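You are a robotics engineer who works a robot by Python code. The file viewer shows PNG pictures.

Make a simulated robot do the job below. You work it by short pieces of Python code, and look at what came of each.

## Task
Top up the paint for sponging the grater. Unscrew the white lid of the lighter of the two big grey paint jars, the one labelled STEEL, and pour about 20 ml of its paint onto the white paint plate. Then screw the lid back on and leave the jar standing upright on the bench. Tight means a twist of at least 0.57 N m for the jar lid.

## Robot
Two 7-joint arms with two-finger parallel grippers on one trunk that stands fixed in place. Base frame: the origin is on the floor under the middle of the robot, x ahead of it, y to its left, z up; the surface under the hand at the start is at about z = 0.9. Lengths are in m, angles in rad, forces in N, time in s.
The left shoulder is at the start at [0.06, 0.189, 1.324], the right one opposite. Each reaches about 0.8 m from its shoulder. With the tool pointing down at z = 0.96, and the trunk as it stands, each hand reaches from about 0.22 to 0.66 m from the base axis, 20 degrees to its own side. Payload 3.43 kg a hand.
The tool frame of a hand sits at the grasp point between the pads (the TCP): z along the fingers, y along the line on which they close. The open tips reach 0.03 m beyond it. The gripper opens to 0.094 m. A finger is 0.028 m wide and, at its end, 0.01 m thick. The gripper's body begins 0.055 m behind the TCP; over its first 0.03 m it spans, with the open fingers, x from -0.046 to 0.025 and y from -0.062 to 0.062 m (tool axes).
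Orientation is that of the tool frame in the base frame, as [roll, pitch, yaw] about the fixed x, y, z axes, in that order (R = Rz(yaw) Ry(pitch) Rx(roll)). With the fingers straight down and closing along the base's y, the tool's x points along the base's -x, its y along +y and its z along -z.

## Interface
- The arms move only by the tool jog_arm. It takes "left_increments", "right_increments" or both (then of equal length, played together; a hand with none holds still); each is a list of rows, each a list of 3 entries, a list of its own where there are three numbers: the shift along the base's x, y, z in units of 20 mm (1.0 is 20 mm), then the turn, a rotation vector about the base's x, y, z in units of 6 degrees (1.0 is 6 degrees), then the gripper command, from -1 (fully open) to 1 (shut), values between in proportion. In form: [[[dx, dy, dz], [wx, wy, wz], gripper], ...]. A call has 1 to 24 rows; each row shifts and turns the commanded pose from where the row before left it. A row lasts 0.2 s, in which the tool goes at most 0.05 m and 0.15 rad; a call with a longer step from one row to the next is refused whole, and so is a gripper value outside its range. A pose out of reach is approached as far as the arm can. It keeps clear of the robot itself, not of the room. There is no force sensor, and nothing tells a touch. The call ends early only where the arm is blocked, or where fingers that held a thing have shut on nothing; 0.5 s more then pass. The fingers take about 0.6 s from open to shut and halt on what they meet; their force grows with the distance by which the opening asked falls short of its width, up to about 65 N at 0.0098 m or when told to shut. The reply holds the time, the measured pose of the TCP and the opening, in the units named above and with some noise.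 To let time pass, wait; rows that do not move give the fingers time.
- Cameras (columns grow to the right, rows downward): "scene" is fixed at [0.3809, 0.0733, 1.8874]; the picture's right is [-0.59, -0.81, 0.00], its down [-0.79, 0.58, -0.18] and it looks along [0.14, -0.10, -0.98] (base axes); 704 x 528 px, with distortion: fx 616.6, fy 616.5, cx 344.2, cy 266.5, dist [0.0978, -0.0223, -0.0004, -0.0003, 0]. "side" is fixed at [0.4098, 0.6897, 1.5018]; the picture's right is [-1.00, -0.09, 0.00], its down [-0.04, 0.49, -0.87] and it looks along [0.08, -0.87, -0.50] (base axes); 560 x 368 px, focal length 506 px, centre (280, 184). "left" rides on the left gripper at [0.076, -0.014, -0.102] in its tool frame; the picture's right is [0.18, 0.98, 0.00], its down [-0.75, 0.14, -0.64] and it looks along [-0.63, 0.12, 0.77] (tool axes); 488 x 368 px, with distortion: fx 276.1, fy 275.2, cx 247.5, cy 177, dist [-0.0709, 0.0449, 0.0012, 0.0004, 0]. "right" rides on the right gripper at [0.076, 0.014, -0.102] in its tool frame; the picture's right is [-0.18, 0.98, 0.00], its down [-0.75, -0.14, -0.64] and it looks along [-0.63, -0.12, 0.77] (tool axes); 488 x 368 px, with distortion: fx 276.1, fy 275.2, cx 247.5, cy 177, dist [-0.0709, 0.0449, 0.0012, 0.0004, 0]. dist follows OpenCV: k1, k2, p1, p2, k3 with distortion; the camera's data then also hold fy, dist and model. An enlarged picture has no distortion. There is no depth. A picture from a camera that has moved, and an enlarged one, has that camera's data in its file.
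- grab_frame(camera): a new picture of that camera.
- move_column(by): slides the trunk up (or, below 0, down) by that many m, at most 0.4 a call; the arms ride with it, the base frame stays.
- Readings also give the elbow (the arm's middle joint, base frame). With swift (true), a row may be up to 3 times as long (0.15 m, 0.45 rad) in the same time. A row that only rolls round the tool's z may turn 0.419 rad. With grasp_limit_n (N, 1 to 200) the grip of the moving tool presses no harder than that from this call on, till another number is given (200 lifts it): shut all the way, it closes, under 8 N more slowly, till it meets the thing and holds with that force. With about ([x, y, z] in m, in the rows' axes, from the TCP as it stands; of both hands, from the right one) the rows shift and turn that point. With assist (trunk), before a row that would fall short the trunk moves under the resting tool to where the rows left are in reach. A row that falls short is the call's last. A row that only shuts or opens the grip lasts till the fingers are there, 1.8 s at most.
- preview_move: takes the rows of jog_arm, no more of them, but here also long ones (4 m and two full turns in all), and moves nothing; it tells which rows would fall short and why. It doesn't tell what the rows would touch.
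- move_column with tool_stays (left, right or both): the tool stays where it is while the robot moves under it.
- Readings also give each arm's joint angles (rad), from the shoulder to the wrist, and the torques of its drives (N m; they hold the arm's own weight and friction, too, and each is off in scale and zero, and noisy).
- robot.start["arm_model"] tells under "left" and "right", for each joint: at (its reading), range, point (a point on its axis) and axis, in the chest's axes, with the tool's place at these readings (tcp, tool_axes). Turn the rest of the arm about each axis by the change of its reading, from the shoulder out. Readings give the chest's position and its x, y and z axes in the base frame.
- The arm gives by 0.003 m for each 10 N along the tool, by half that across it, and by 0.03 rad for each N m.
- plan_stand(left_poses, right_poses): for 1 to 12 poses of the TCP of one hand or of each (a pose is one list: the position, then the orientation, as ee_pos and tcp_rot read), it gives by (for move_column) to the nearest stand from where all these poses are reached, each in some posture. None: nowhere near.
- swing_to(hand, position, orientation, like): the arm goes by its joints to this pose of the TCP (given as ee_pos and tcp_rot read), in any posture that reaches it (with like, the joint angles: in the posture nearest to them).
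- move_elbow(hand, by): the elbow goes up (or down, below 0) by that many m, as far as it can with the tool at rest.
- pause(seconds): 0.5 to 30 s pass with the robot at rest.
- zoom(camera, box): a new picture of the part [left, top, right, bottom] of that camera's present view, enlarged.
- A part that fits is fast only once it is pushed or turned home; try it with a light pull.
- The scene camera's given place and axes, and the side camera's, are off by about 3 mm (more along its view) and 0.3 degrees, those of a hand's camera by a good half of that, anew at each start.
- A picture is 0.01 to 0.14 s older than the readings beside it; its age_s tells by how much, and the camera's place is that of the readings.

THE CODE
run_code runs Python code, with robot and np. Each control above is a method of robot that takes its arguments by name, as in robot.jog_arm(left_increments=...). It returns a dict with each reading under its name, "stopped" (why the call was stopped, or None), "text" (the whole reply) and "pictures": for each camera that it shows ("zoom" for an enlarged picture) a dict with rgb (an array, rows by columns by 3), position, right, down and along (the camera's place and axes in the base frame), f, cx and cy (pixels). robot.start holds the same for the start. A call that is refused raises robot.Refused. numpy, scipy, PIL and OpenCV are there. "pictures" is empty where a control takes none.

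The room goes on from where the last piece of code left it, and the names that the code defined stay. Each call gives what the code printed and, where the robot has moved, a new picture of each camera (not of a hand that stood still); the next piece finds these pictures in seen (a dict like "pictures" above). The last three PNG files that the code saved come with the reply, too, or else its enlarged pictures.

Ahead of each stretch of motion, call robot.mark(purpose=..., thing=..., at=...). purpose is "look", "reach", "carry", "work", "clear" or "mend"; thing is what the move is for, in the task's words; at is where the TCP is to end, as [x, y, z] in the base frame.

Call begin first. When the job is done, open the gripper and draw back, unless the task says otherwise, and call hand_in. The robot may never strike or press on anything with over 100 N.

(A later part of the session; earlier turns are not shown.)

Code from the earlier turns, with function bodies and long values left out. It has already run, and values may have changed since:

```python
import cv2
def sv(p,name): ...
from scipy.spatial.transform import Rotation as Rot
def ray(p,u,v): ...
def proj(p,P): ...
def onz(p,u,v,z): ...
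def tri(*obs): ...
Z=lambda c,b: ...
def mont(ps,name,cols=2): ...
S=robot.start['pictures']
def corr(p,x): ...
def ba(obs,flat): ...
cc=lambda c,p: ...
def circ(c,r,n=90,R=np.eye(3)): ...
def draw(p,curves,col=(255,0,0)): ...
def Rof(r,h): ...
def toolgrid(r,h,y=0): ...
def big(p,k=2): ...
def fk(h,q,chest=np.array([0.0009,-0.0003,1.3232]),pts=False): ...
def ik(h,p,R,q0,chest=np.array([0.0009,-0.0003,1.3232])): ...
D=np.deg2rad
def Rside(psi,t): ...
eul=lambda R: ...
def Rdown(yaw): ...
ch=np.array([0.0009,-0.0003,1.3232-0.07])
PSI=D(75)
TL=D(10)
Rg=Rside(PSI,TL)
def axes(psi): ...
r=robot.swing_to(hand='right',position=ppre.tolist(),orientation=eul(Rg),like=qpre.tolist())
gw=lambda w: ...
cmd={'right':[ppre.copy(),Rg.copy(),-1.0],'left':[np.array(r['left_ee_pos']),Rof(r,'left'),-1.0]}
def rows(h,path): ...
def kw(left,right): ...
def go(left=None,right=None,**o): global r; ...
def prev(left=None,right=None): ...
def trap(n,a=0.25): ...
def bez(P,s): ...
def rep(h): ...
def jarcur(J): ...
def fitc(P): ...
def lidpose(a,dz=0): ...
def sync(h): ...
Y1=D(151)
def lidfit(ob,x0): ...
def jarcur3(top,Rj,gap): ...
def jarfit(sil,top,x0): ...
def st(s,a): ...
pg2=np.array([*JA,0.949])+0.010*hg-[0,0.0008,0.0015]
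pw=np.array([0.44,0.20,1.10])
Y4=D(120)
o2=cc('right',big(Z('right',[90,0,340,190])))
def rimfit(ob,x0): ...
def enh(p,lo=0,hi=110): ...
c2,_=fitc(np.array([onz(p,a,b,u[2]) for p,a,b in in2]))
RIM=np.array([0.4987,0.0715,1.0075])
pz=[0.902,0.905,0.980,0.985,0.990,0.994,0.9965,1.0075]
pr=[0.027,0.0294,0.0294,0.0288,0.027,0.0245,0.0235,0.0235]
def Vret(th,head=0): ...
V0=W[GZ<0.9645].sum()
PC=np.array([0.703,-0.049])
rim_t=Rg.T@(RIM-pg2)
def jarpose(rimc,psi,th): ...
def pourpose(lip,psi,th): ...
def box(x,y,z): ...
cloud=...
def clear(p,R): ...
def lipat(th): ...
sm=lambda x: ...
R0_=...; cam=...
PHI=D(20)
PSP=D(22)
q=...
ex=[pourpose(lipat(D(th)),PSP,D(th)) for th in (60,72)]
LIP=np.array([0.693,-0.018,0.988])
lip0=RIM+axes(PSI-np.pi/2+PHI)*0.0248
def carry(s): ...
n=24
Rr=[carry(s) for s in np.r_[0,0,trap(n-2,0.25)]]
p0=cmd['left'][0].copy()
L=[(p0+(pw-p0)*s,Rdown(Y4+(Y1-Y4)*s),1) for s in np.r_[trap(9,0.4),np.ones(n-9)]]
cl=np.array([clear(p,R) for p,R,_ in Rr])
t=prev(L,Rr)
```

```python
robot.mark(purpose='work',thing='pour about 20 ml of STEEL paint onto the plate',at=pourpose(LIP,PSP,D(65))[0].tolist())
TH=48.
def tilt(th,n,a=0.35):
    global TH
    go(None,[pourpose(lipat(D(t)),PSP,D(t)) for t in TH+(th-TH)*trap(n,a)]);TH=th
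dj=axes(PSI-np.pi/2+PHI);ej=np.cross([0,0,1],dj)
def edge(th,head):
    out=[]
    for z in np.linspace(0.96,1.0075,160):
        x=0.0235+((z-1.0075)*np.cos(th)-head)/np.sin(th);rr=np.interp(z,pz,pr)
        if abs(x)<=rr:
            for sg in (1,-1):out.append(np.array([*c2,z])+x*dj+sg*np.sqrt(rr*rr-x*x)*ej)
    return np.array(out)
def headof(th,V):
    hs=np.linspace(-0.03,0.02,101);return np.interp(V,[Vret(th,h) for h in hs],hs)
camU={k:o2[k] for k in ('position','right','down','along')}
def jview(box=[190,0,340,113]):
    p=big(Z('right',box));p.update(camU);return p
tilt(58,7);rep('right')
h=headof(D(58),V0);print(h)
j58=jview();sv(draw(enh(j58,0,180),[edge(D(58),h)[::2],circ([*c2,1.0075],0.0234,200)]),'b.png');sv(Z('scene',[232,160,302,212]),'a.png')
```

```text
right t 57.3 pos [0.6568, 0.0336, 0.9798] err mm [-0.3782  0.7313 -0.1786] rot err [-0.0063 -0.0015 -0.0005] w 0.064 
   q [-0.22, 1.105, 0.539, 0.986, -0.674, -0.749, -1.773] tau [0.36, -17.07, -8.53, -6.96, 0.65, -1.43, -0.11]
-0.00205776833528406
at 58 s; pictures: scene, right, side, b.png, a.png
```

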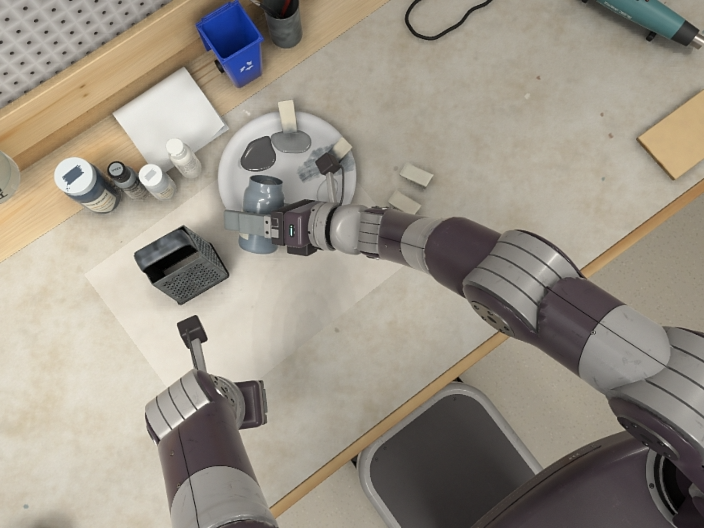

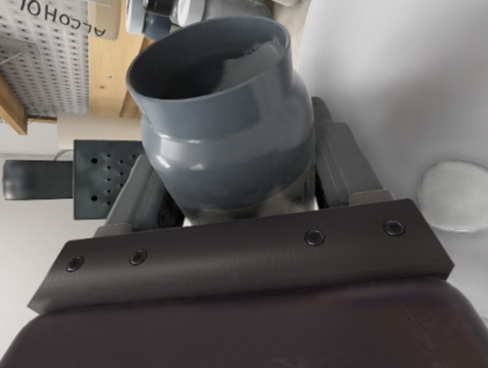

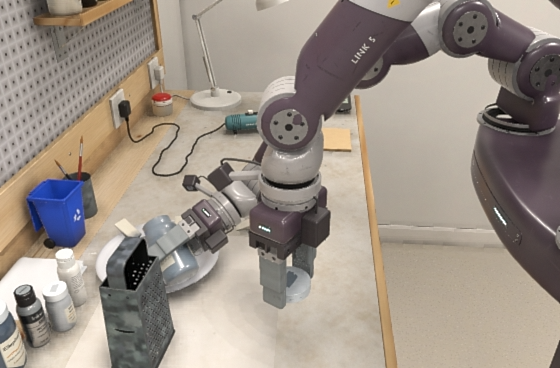

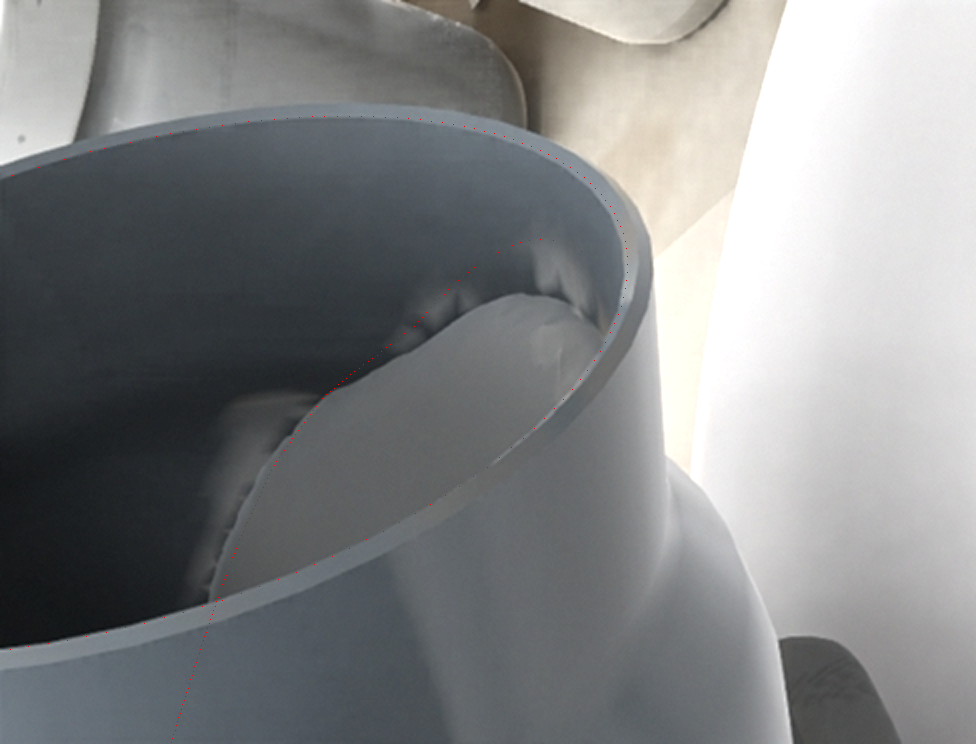

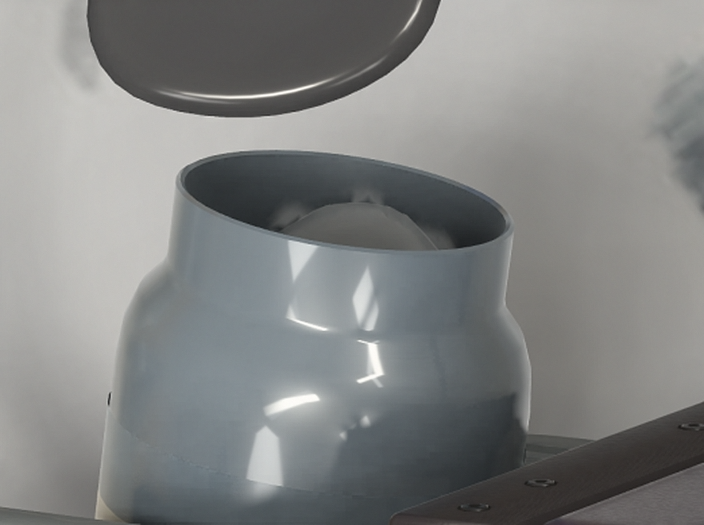

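```python
tilt(64,6);rep('right')
log=[]
def snap():
    f=robot.grab_frame(camera='right')['pictures']['right'];j=jview();s_=Z('scene',[228,150,328,225])
    log.append((r['t'],TH,f,j,s_,r))
def half(p): q=dict(p);q['rgb']=cv2.resize(p['rgb'],(488,368),interpolation=cv2.INTER_AREA);return q
def show(k):
    mont([x for t,th,f,j,s_,_ in log[-k:] for x in (f,half(enh(j,0,180)),half(s_))],'a.png',3);print([(x[0],x[1]) for x in log[-k:]])
    t,th,f,j,s_,_=log[-1];im=enh(j,0,180)
    for dv,col in ((0,(255,0,0)),(10,(255,255,0)),(20,(0,255,0))): im=draw(im,[edge(D(th),headof(D(th),V0-dv))[::2]],col)
    sv(im,'b.png')
snap()
r=robot.pause(seconds=1.5);snap()
show(2)
```

```text
right t 64.0 pos [0.6556, 0.0337, 0.9809] err mm [-0.7996 -0.0334  0.7328] rot err [-0.0003 -0.0011  0.0017] w 0.064 
   q [-0.206, 1.119, 0.51, 0.997, -0.752, -0.764, -1.621] tau [0.24, -16.55, -8.92, -6.78, 0.67, -1.4, -0.11]
[(64.0, 64), (66.0, 64)]
at 67 s; pictures: scene, right, side, a.png, b.png
```

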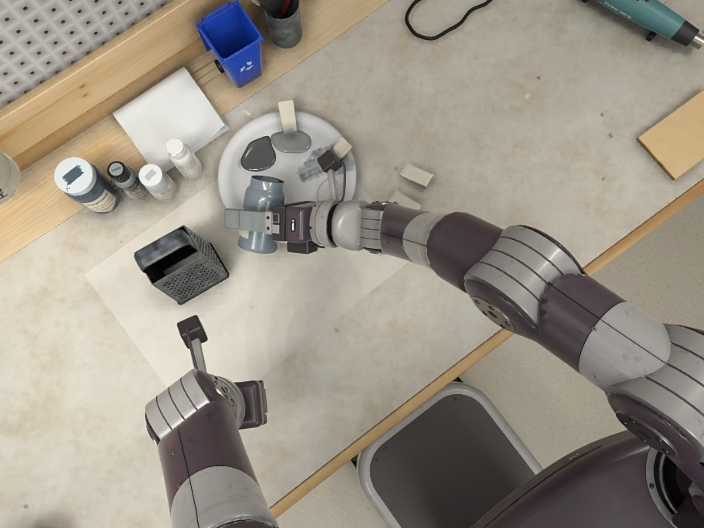

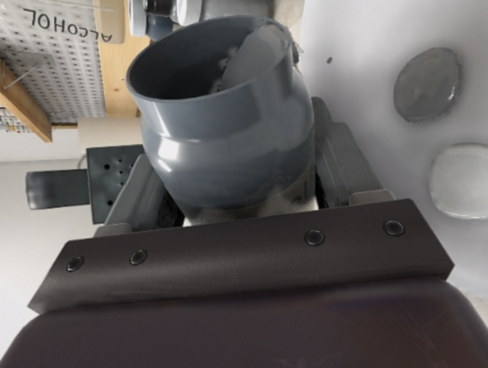

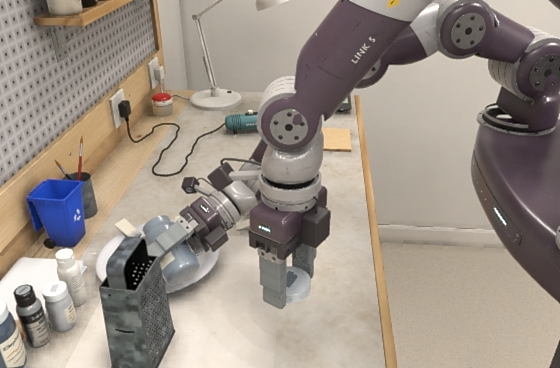

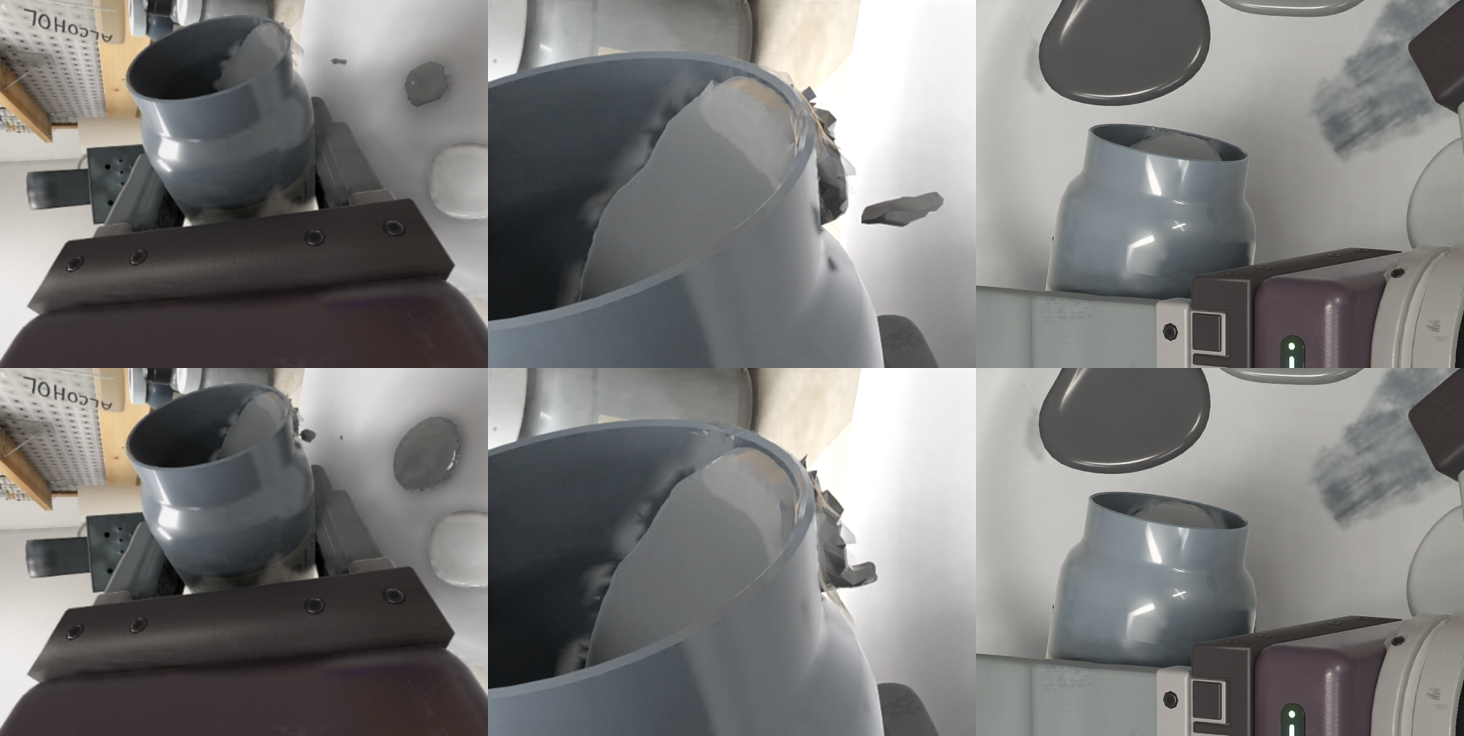

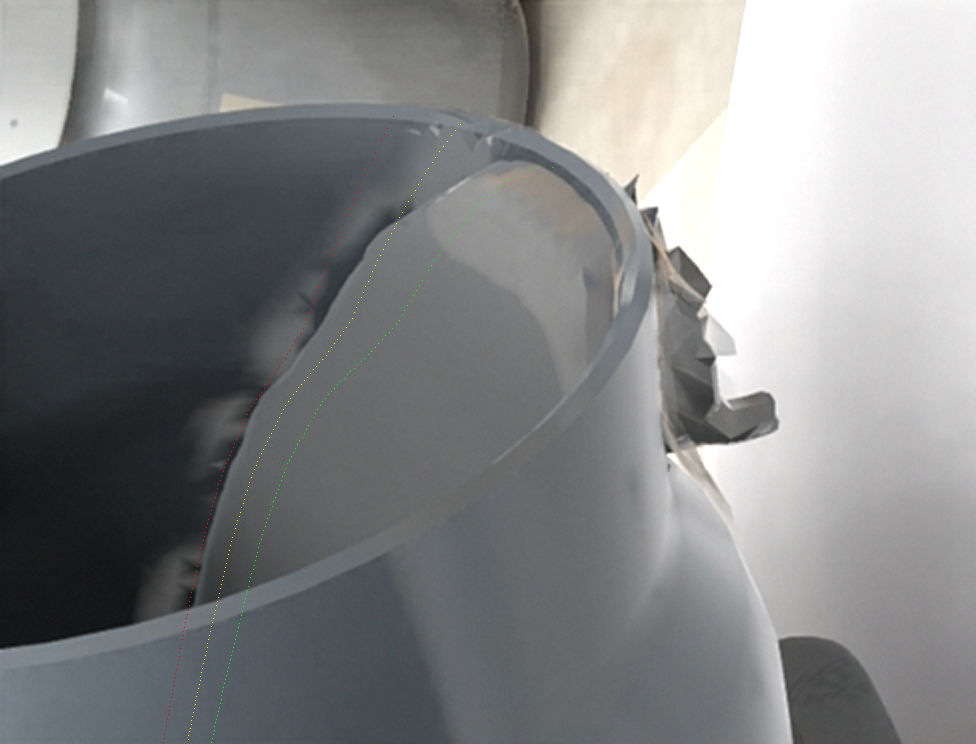

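```python
snap()
LIP=LIP+0.005*axes(PSP-np.pi/2+PHI)
tilt(66.5,4);rep('right');snap()
r=robot.pause(seconds=1.0);snap()
show(3)
f=cc('right',log[-1][2]);sv(big(f),'c.png')
print(fitc(np.array([onz(cc('right',log[1][2]),a,b-368,0.904) for a,b in [(393,460),(462,448),(440,416),(415,491)]])))
```

```text
right t 71.9 pos [0.6579, 0.0317, 0.9851] err mm [-1.6567  1.473   2.1801] rot err [-0.0058 -0.0018 -0.0008] w 0.064 
   q [-0.192, 1.126, 0.49, 0.998, -0.796, -0.766, -1.553] tau [0.61, -16.77, -8.98, -6.24, 0.58, -1.3, -0.08]
[(66.0, 64), (71.9, 66.5), (73.4, 66.5)]
(array([ 0.6807, -0.008 ]), np.float64(0.016522298500562978))
at 74 s; pictures: scene, right, side, a.png, b.png, c.png
```

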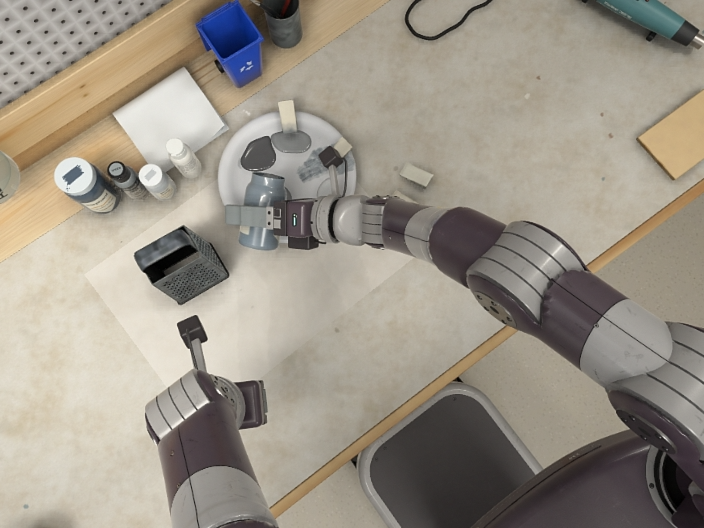

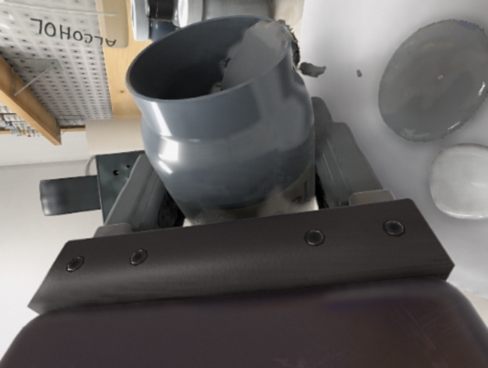

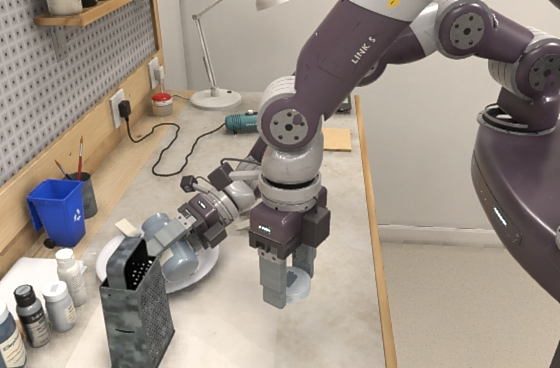

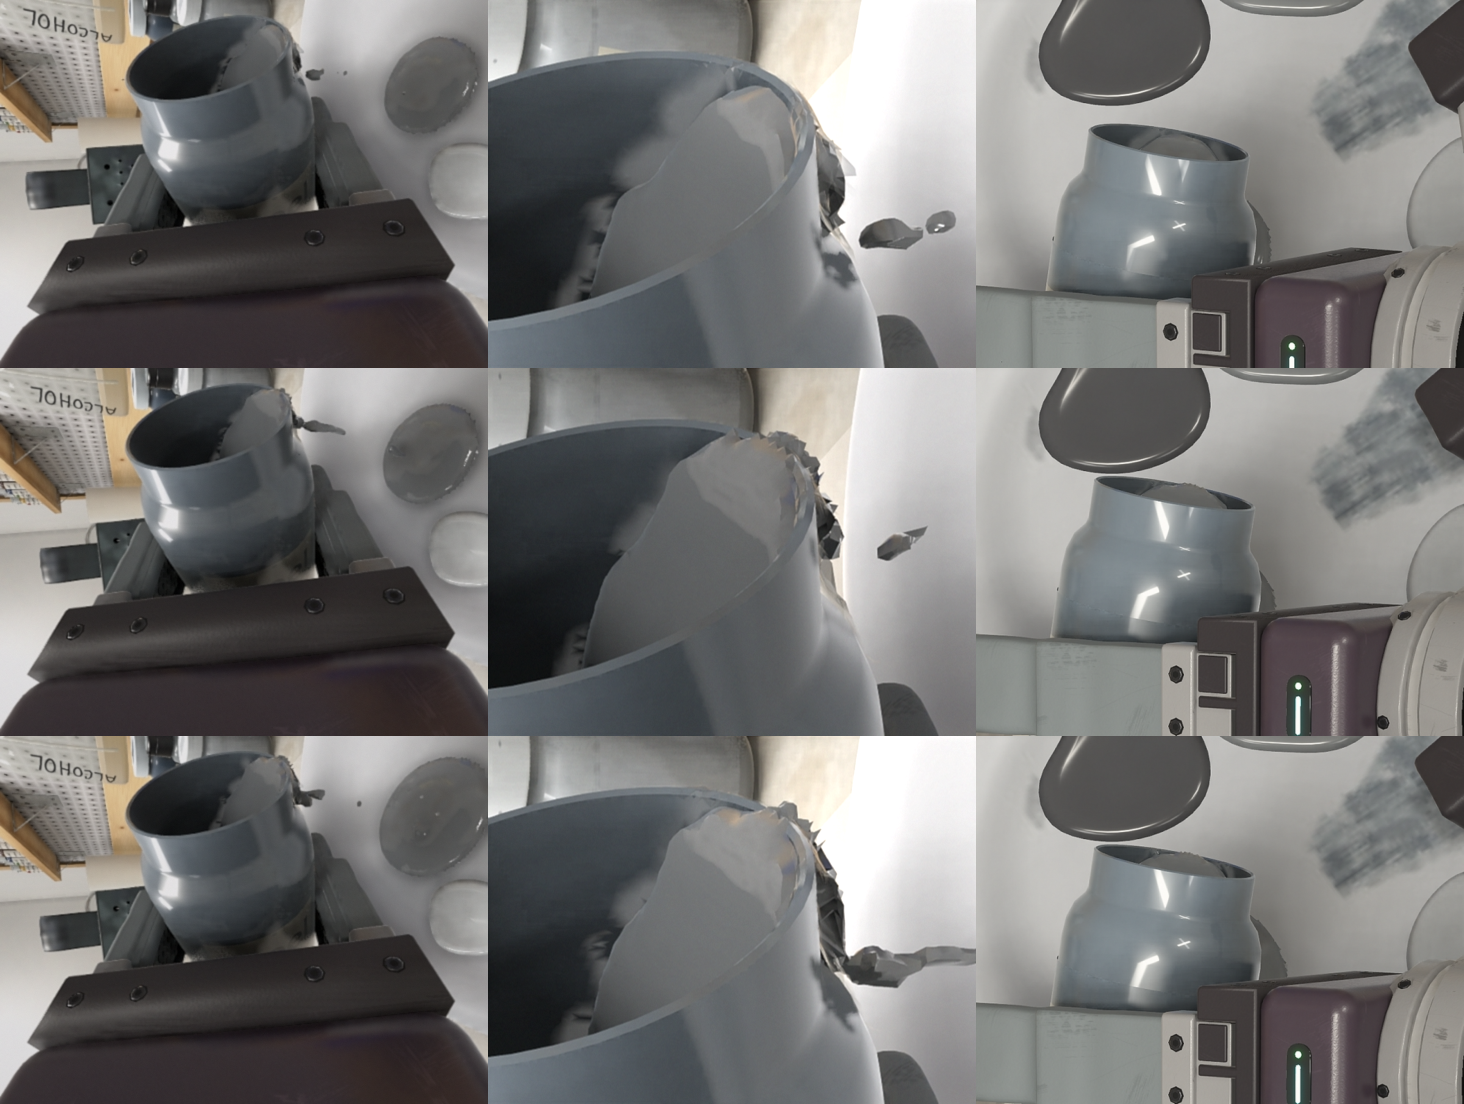

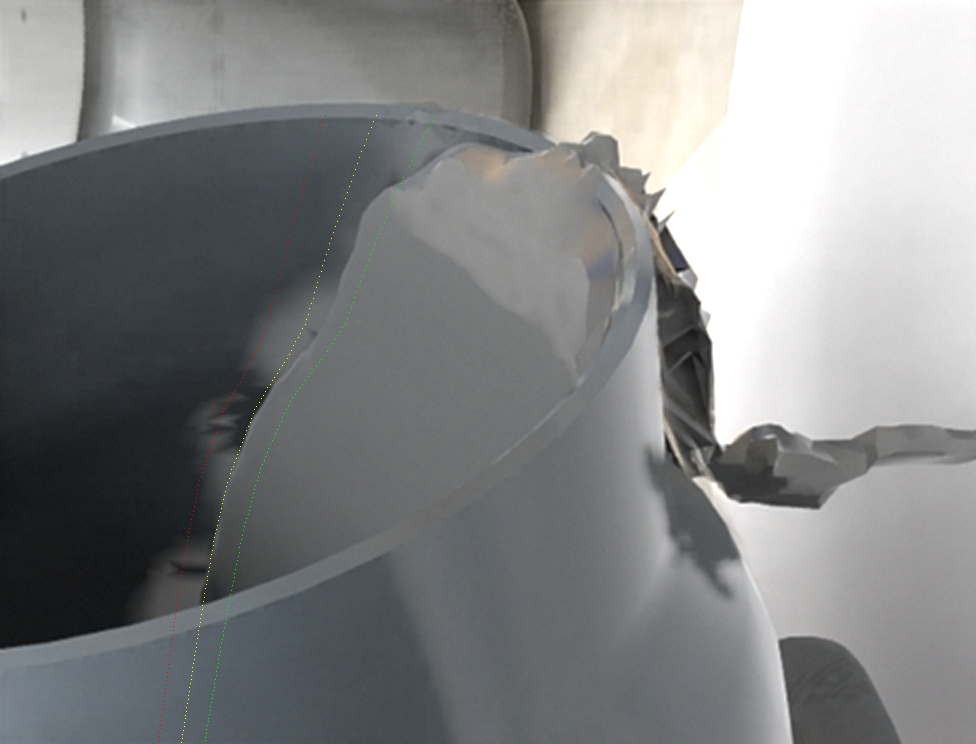

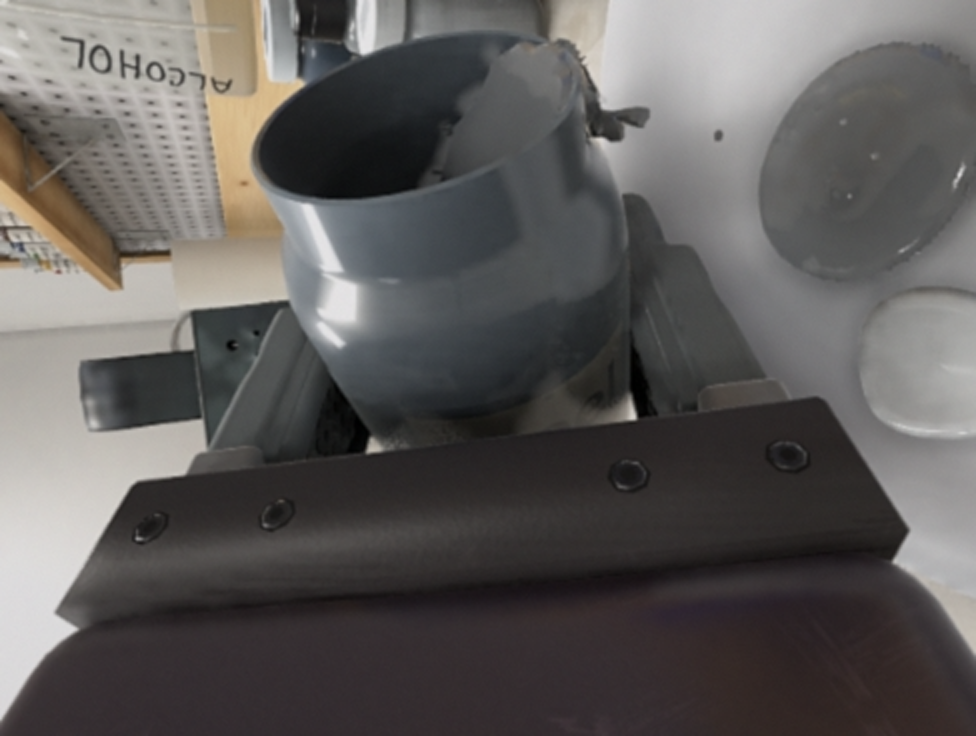

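```python
snap()
r=robot.pause(seconds=1.2);snap()
tilt(58,5);rep('right');snap()
show(3)
f=cc('right',log[-1][2]);sv(big(f),'c.png')
```

```text
right t 81.2 pos [0.6588, 0.0299, 0.9817] err mm [-1.7238  0.747   1.7214] rot err [-0.0046  0.0022 -0.001 ] w 0.064 
   q [-0.209, 1.107, 0.536, 0.983, -0.698, -0.747, -1.756] tau [0.18, -17.0, -8.74, -6.29, 0.61, -1.45, -0.11]
[(73.4, 66.5), (79.4, 66.5), (81.2, 58)]
at 82 s; pictures: scene, right, side, a.png, b.png, c.png
```

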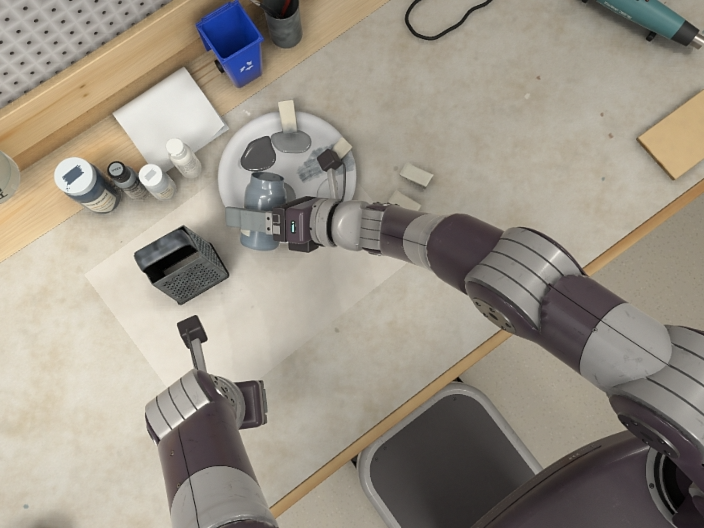

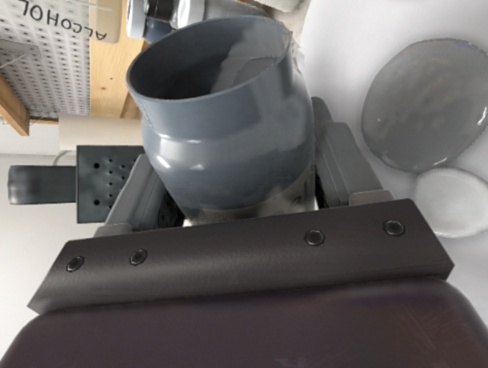

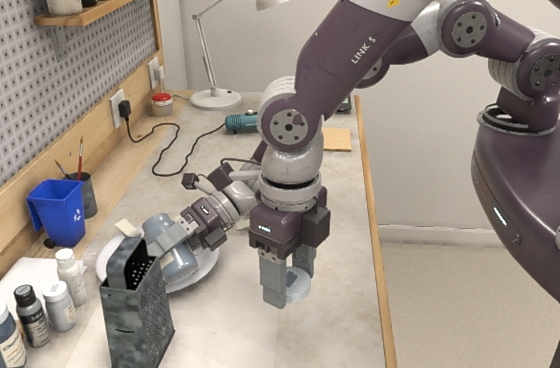

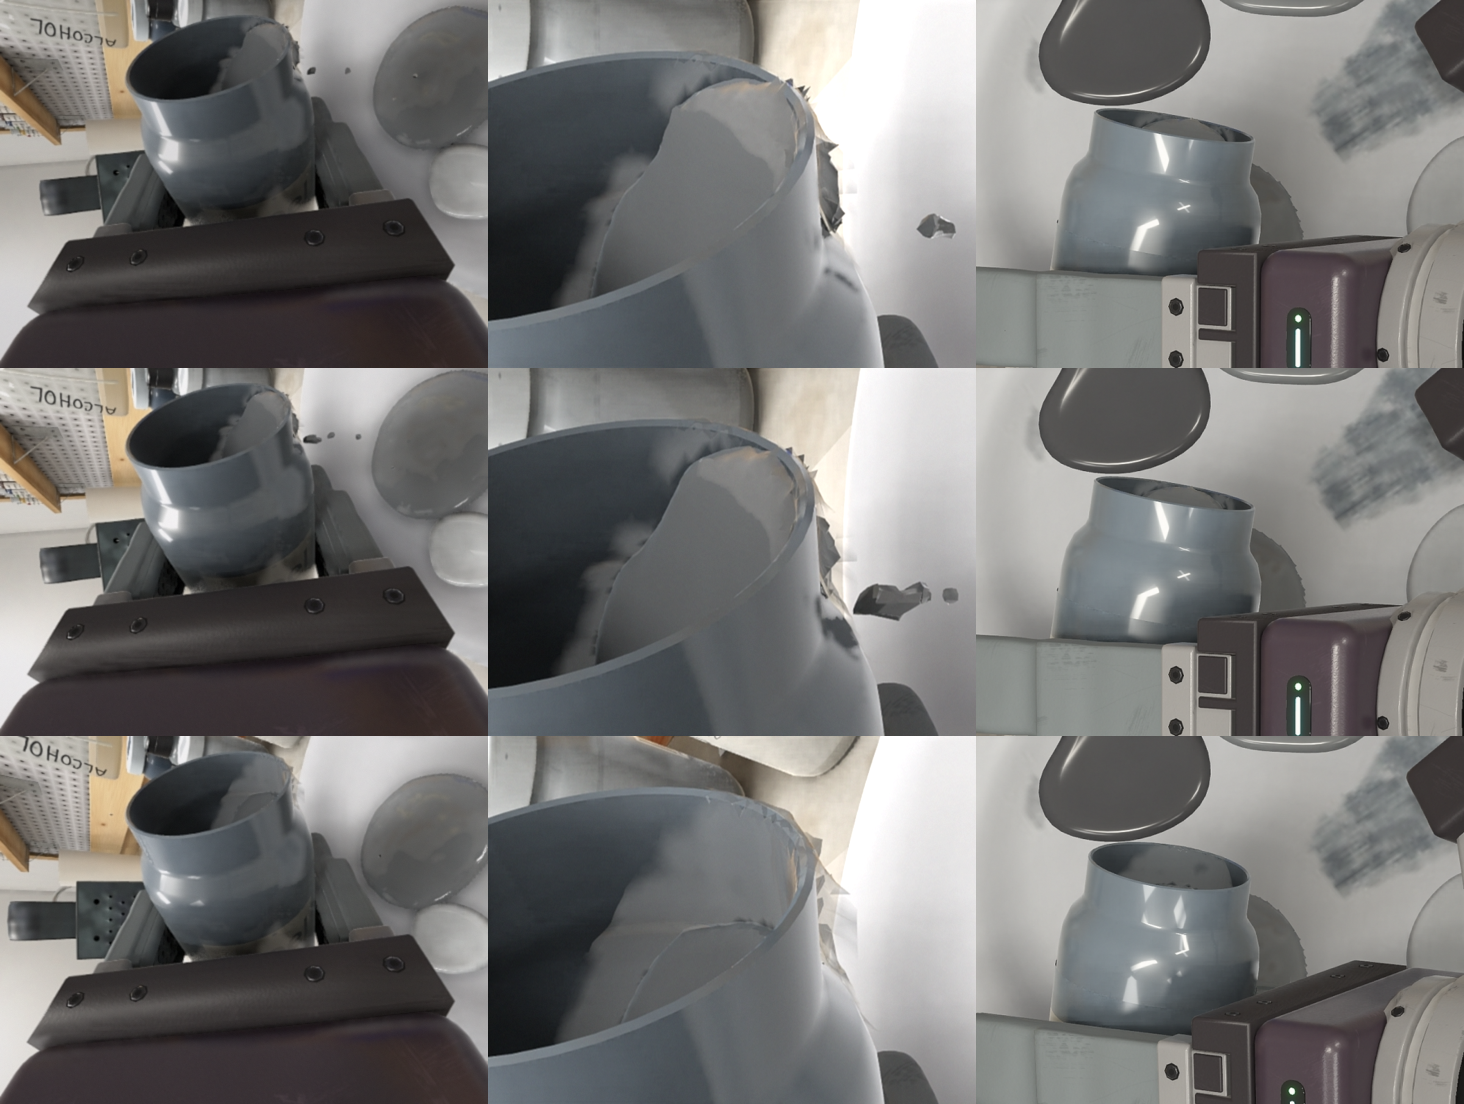

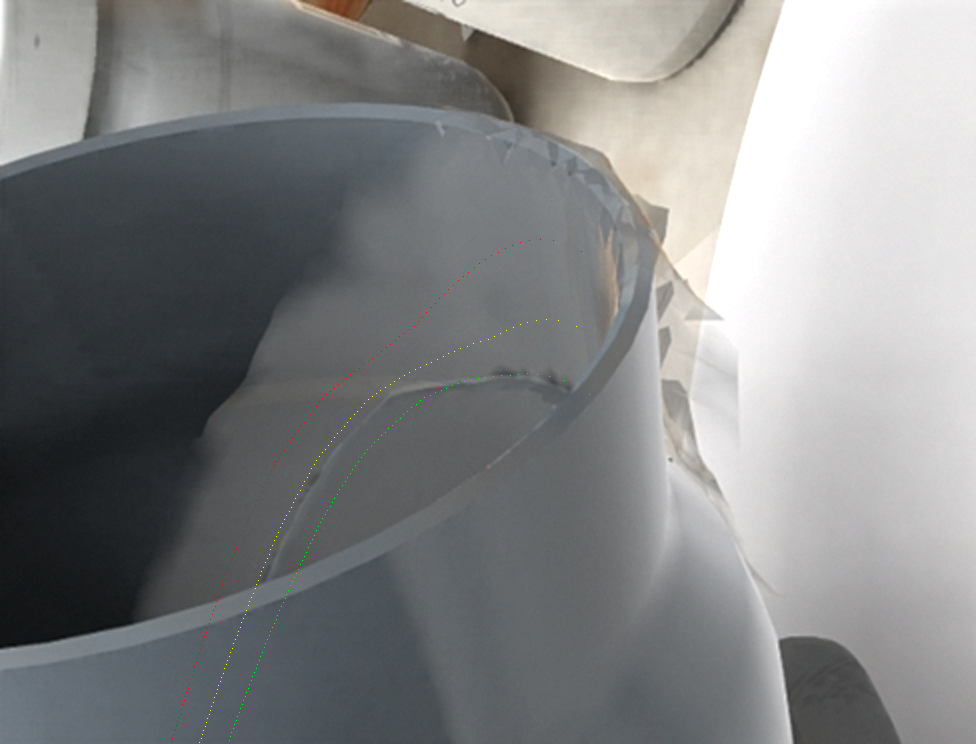

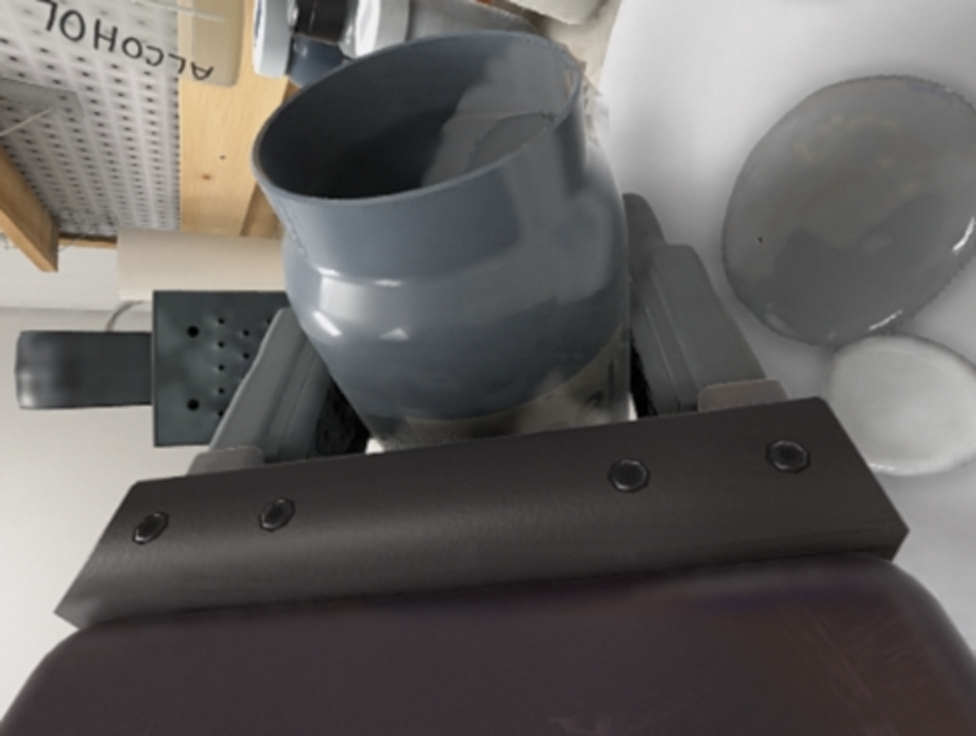

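```python
snap();j=log[-1][3]
def ov(j,th,lo=40,hi=110):
    im=enh(j,lo,hi)
    for dv,col in ((0,(255,0,0)),(10,(255,255,0)),(20,(0,255,0))): im=draw(im,[edge(D(th),headof(D(th),V0-dv))[::2]],col)
    im['rgb']=im['rgb'][80:660,120:700];return im
mont([ov(j58,58),ov(j,58),ov(log[2][3],64),ov(log[6][3],66.5)],'a.png')
pz_=cc('right',big(Z('right',[330,25,488,185])));sv(pz_,'b.png')
ps_=cc('scene',Z('scene',[255,165,315,210]));sv(ps_,'c.png')
print(fitc(np.array([onz(big(f),a,b,0.904) for a,b in [(723,240),(890,75),(830,346),(780,120),(745,305),(960,275),(965,100)]])))
```

```text
(array([ 0.6829, -0.0108]), np.float64(0.0324217890408713))
at 87 s; pictures: a.png, b.png, c.png
```

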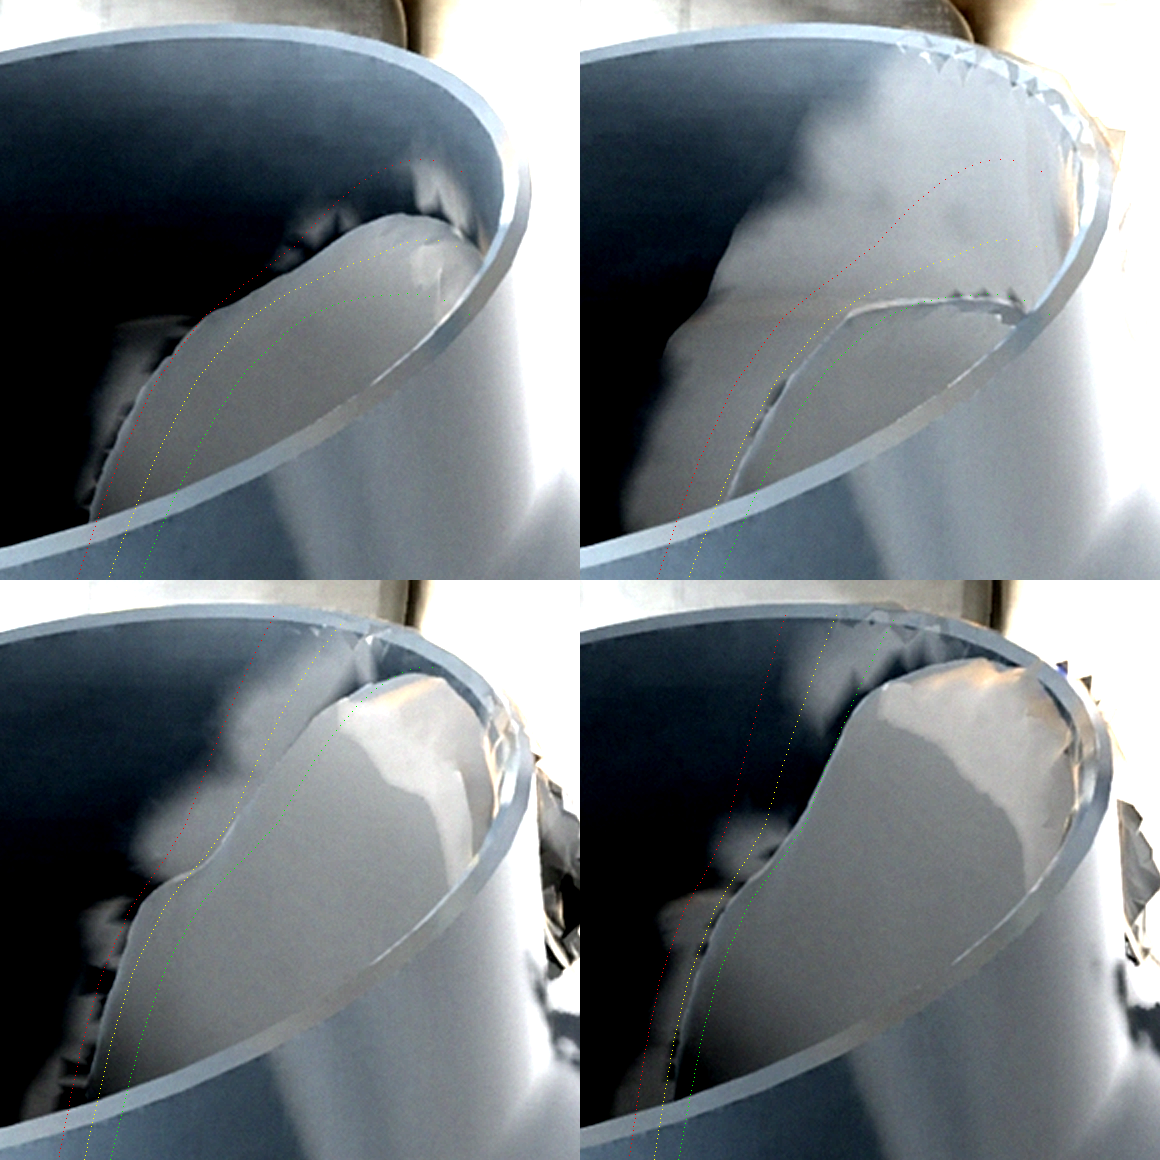

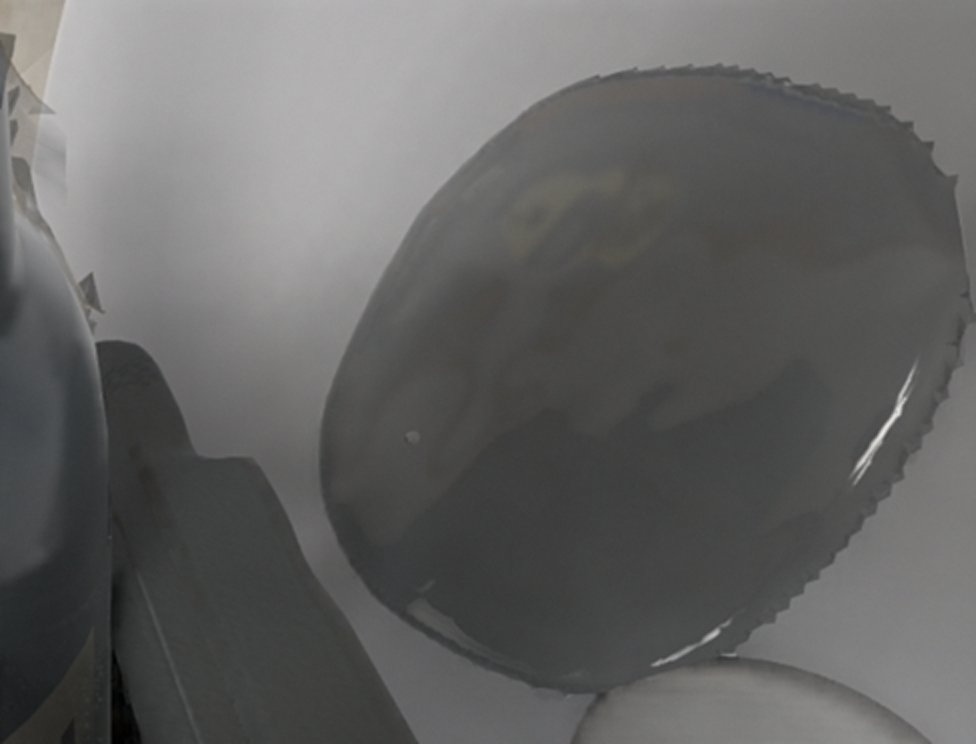

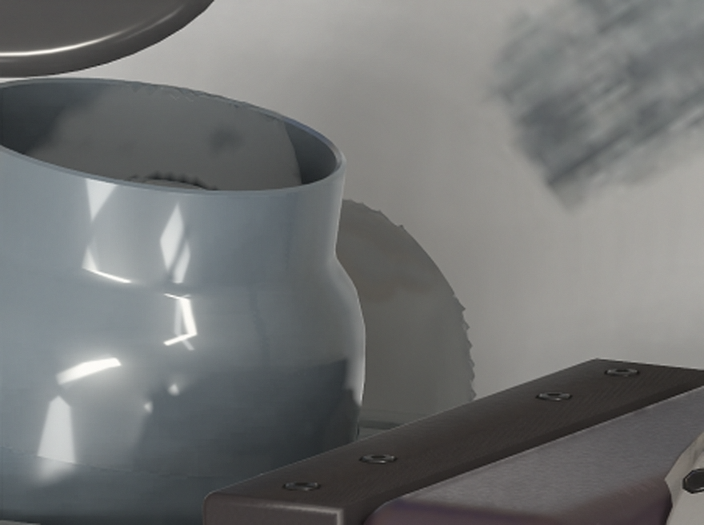

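```python
j58b=j;pud1=pz_
L0=LIP.copy();L1=LIP+[0.014,-0.004,0]
path=[]
for s in trap(7,0.35):
    LIP=L0+(L1-L0)*min(1,s*1.3);th=58+(67.7-58)*s;path.append(pourpose(lipat(D(th)),PSP,D(th)))
print([clear(p,R) for p,R,_ in path]);t=prev(None,path);print(t)
if 'every row' in t:
    robot.mark(purpose='work',thing='pour about 20 ml of STEEL paint onto the plate',at=path[-1][0].tolist())
    go(None,path);TH=67.7;rep('right');t0=r['t']
    r=robot.pause(seconds=1.5);snap()
    r=robot.pause(seconds=1.3);snap()
    tilt(58,5);rep('right');snap()
    show(3);mont([ov(j58,58),ov(log[-1][3],58),ov(log[-3][3],67.7),ov(log[-2][3],67.7)],'b.png')
    pz_=cc('right',big(Z('right',[310,20,488,215])));sv(pz_,'c.png')
```

```text
[(np.float64(0.0146), np.float64(0.037)), (np.float64(0.0146), np.float64(0.0377)), (np.float64(0.0145), np.float64(0.039)), (np.float64(0.0173), np.float64(0.0404)), (np.float64(0.0193), np.float64(0.041)), (np.float64(0.0201), np.float64(0.0409)), (np.float64(0.0203), np.float64(0.0409))]
every row is in reach
right t 93.1 pos [0.6713, 0.0262, 0.9863] err mm [-2.1948 -0.0958  2.0551] rot err [-0.0042  0.      0.0026] w 0.064 
   q [-0.175, 1.18, 0.431, 0.955, -0.873, -0.745, -1.457] tau [0.41, -17.28, -9.0, -6.43, 0.62, -1.26, -0.06]
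right t 98.1 pos [0.6739, 0.0246, 0.9814] err mm [-0.6238 -0.553   1.4214] rot err [-0.001  0.007  0.003] w 0.064 
   q [-0.194, 1.157, 0.487, 0.932, -0.759, -0.717, -1.689] tau [0.48, -16.81, -8.79, -6.82, 0.66, -1.33, -0.07]
[(94.7, 67.7), (96.4, 67.7), (98.1, 58)]
at 100 s; pictures: scene, right, side, a.png, b.png, c.png
```

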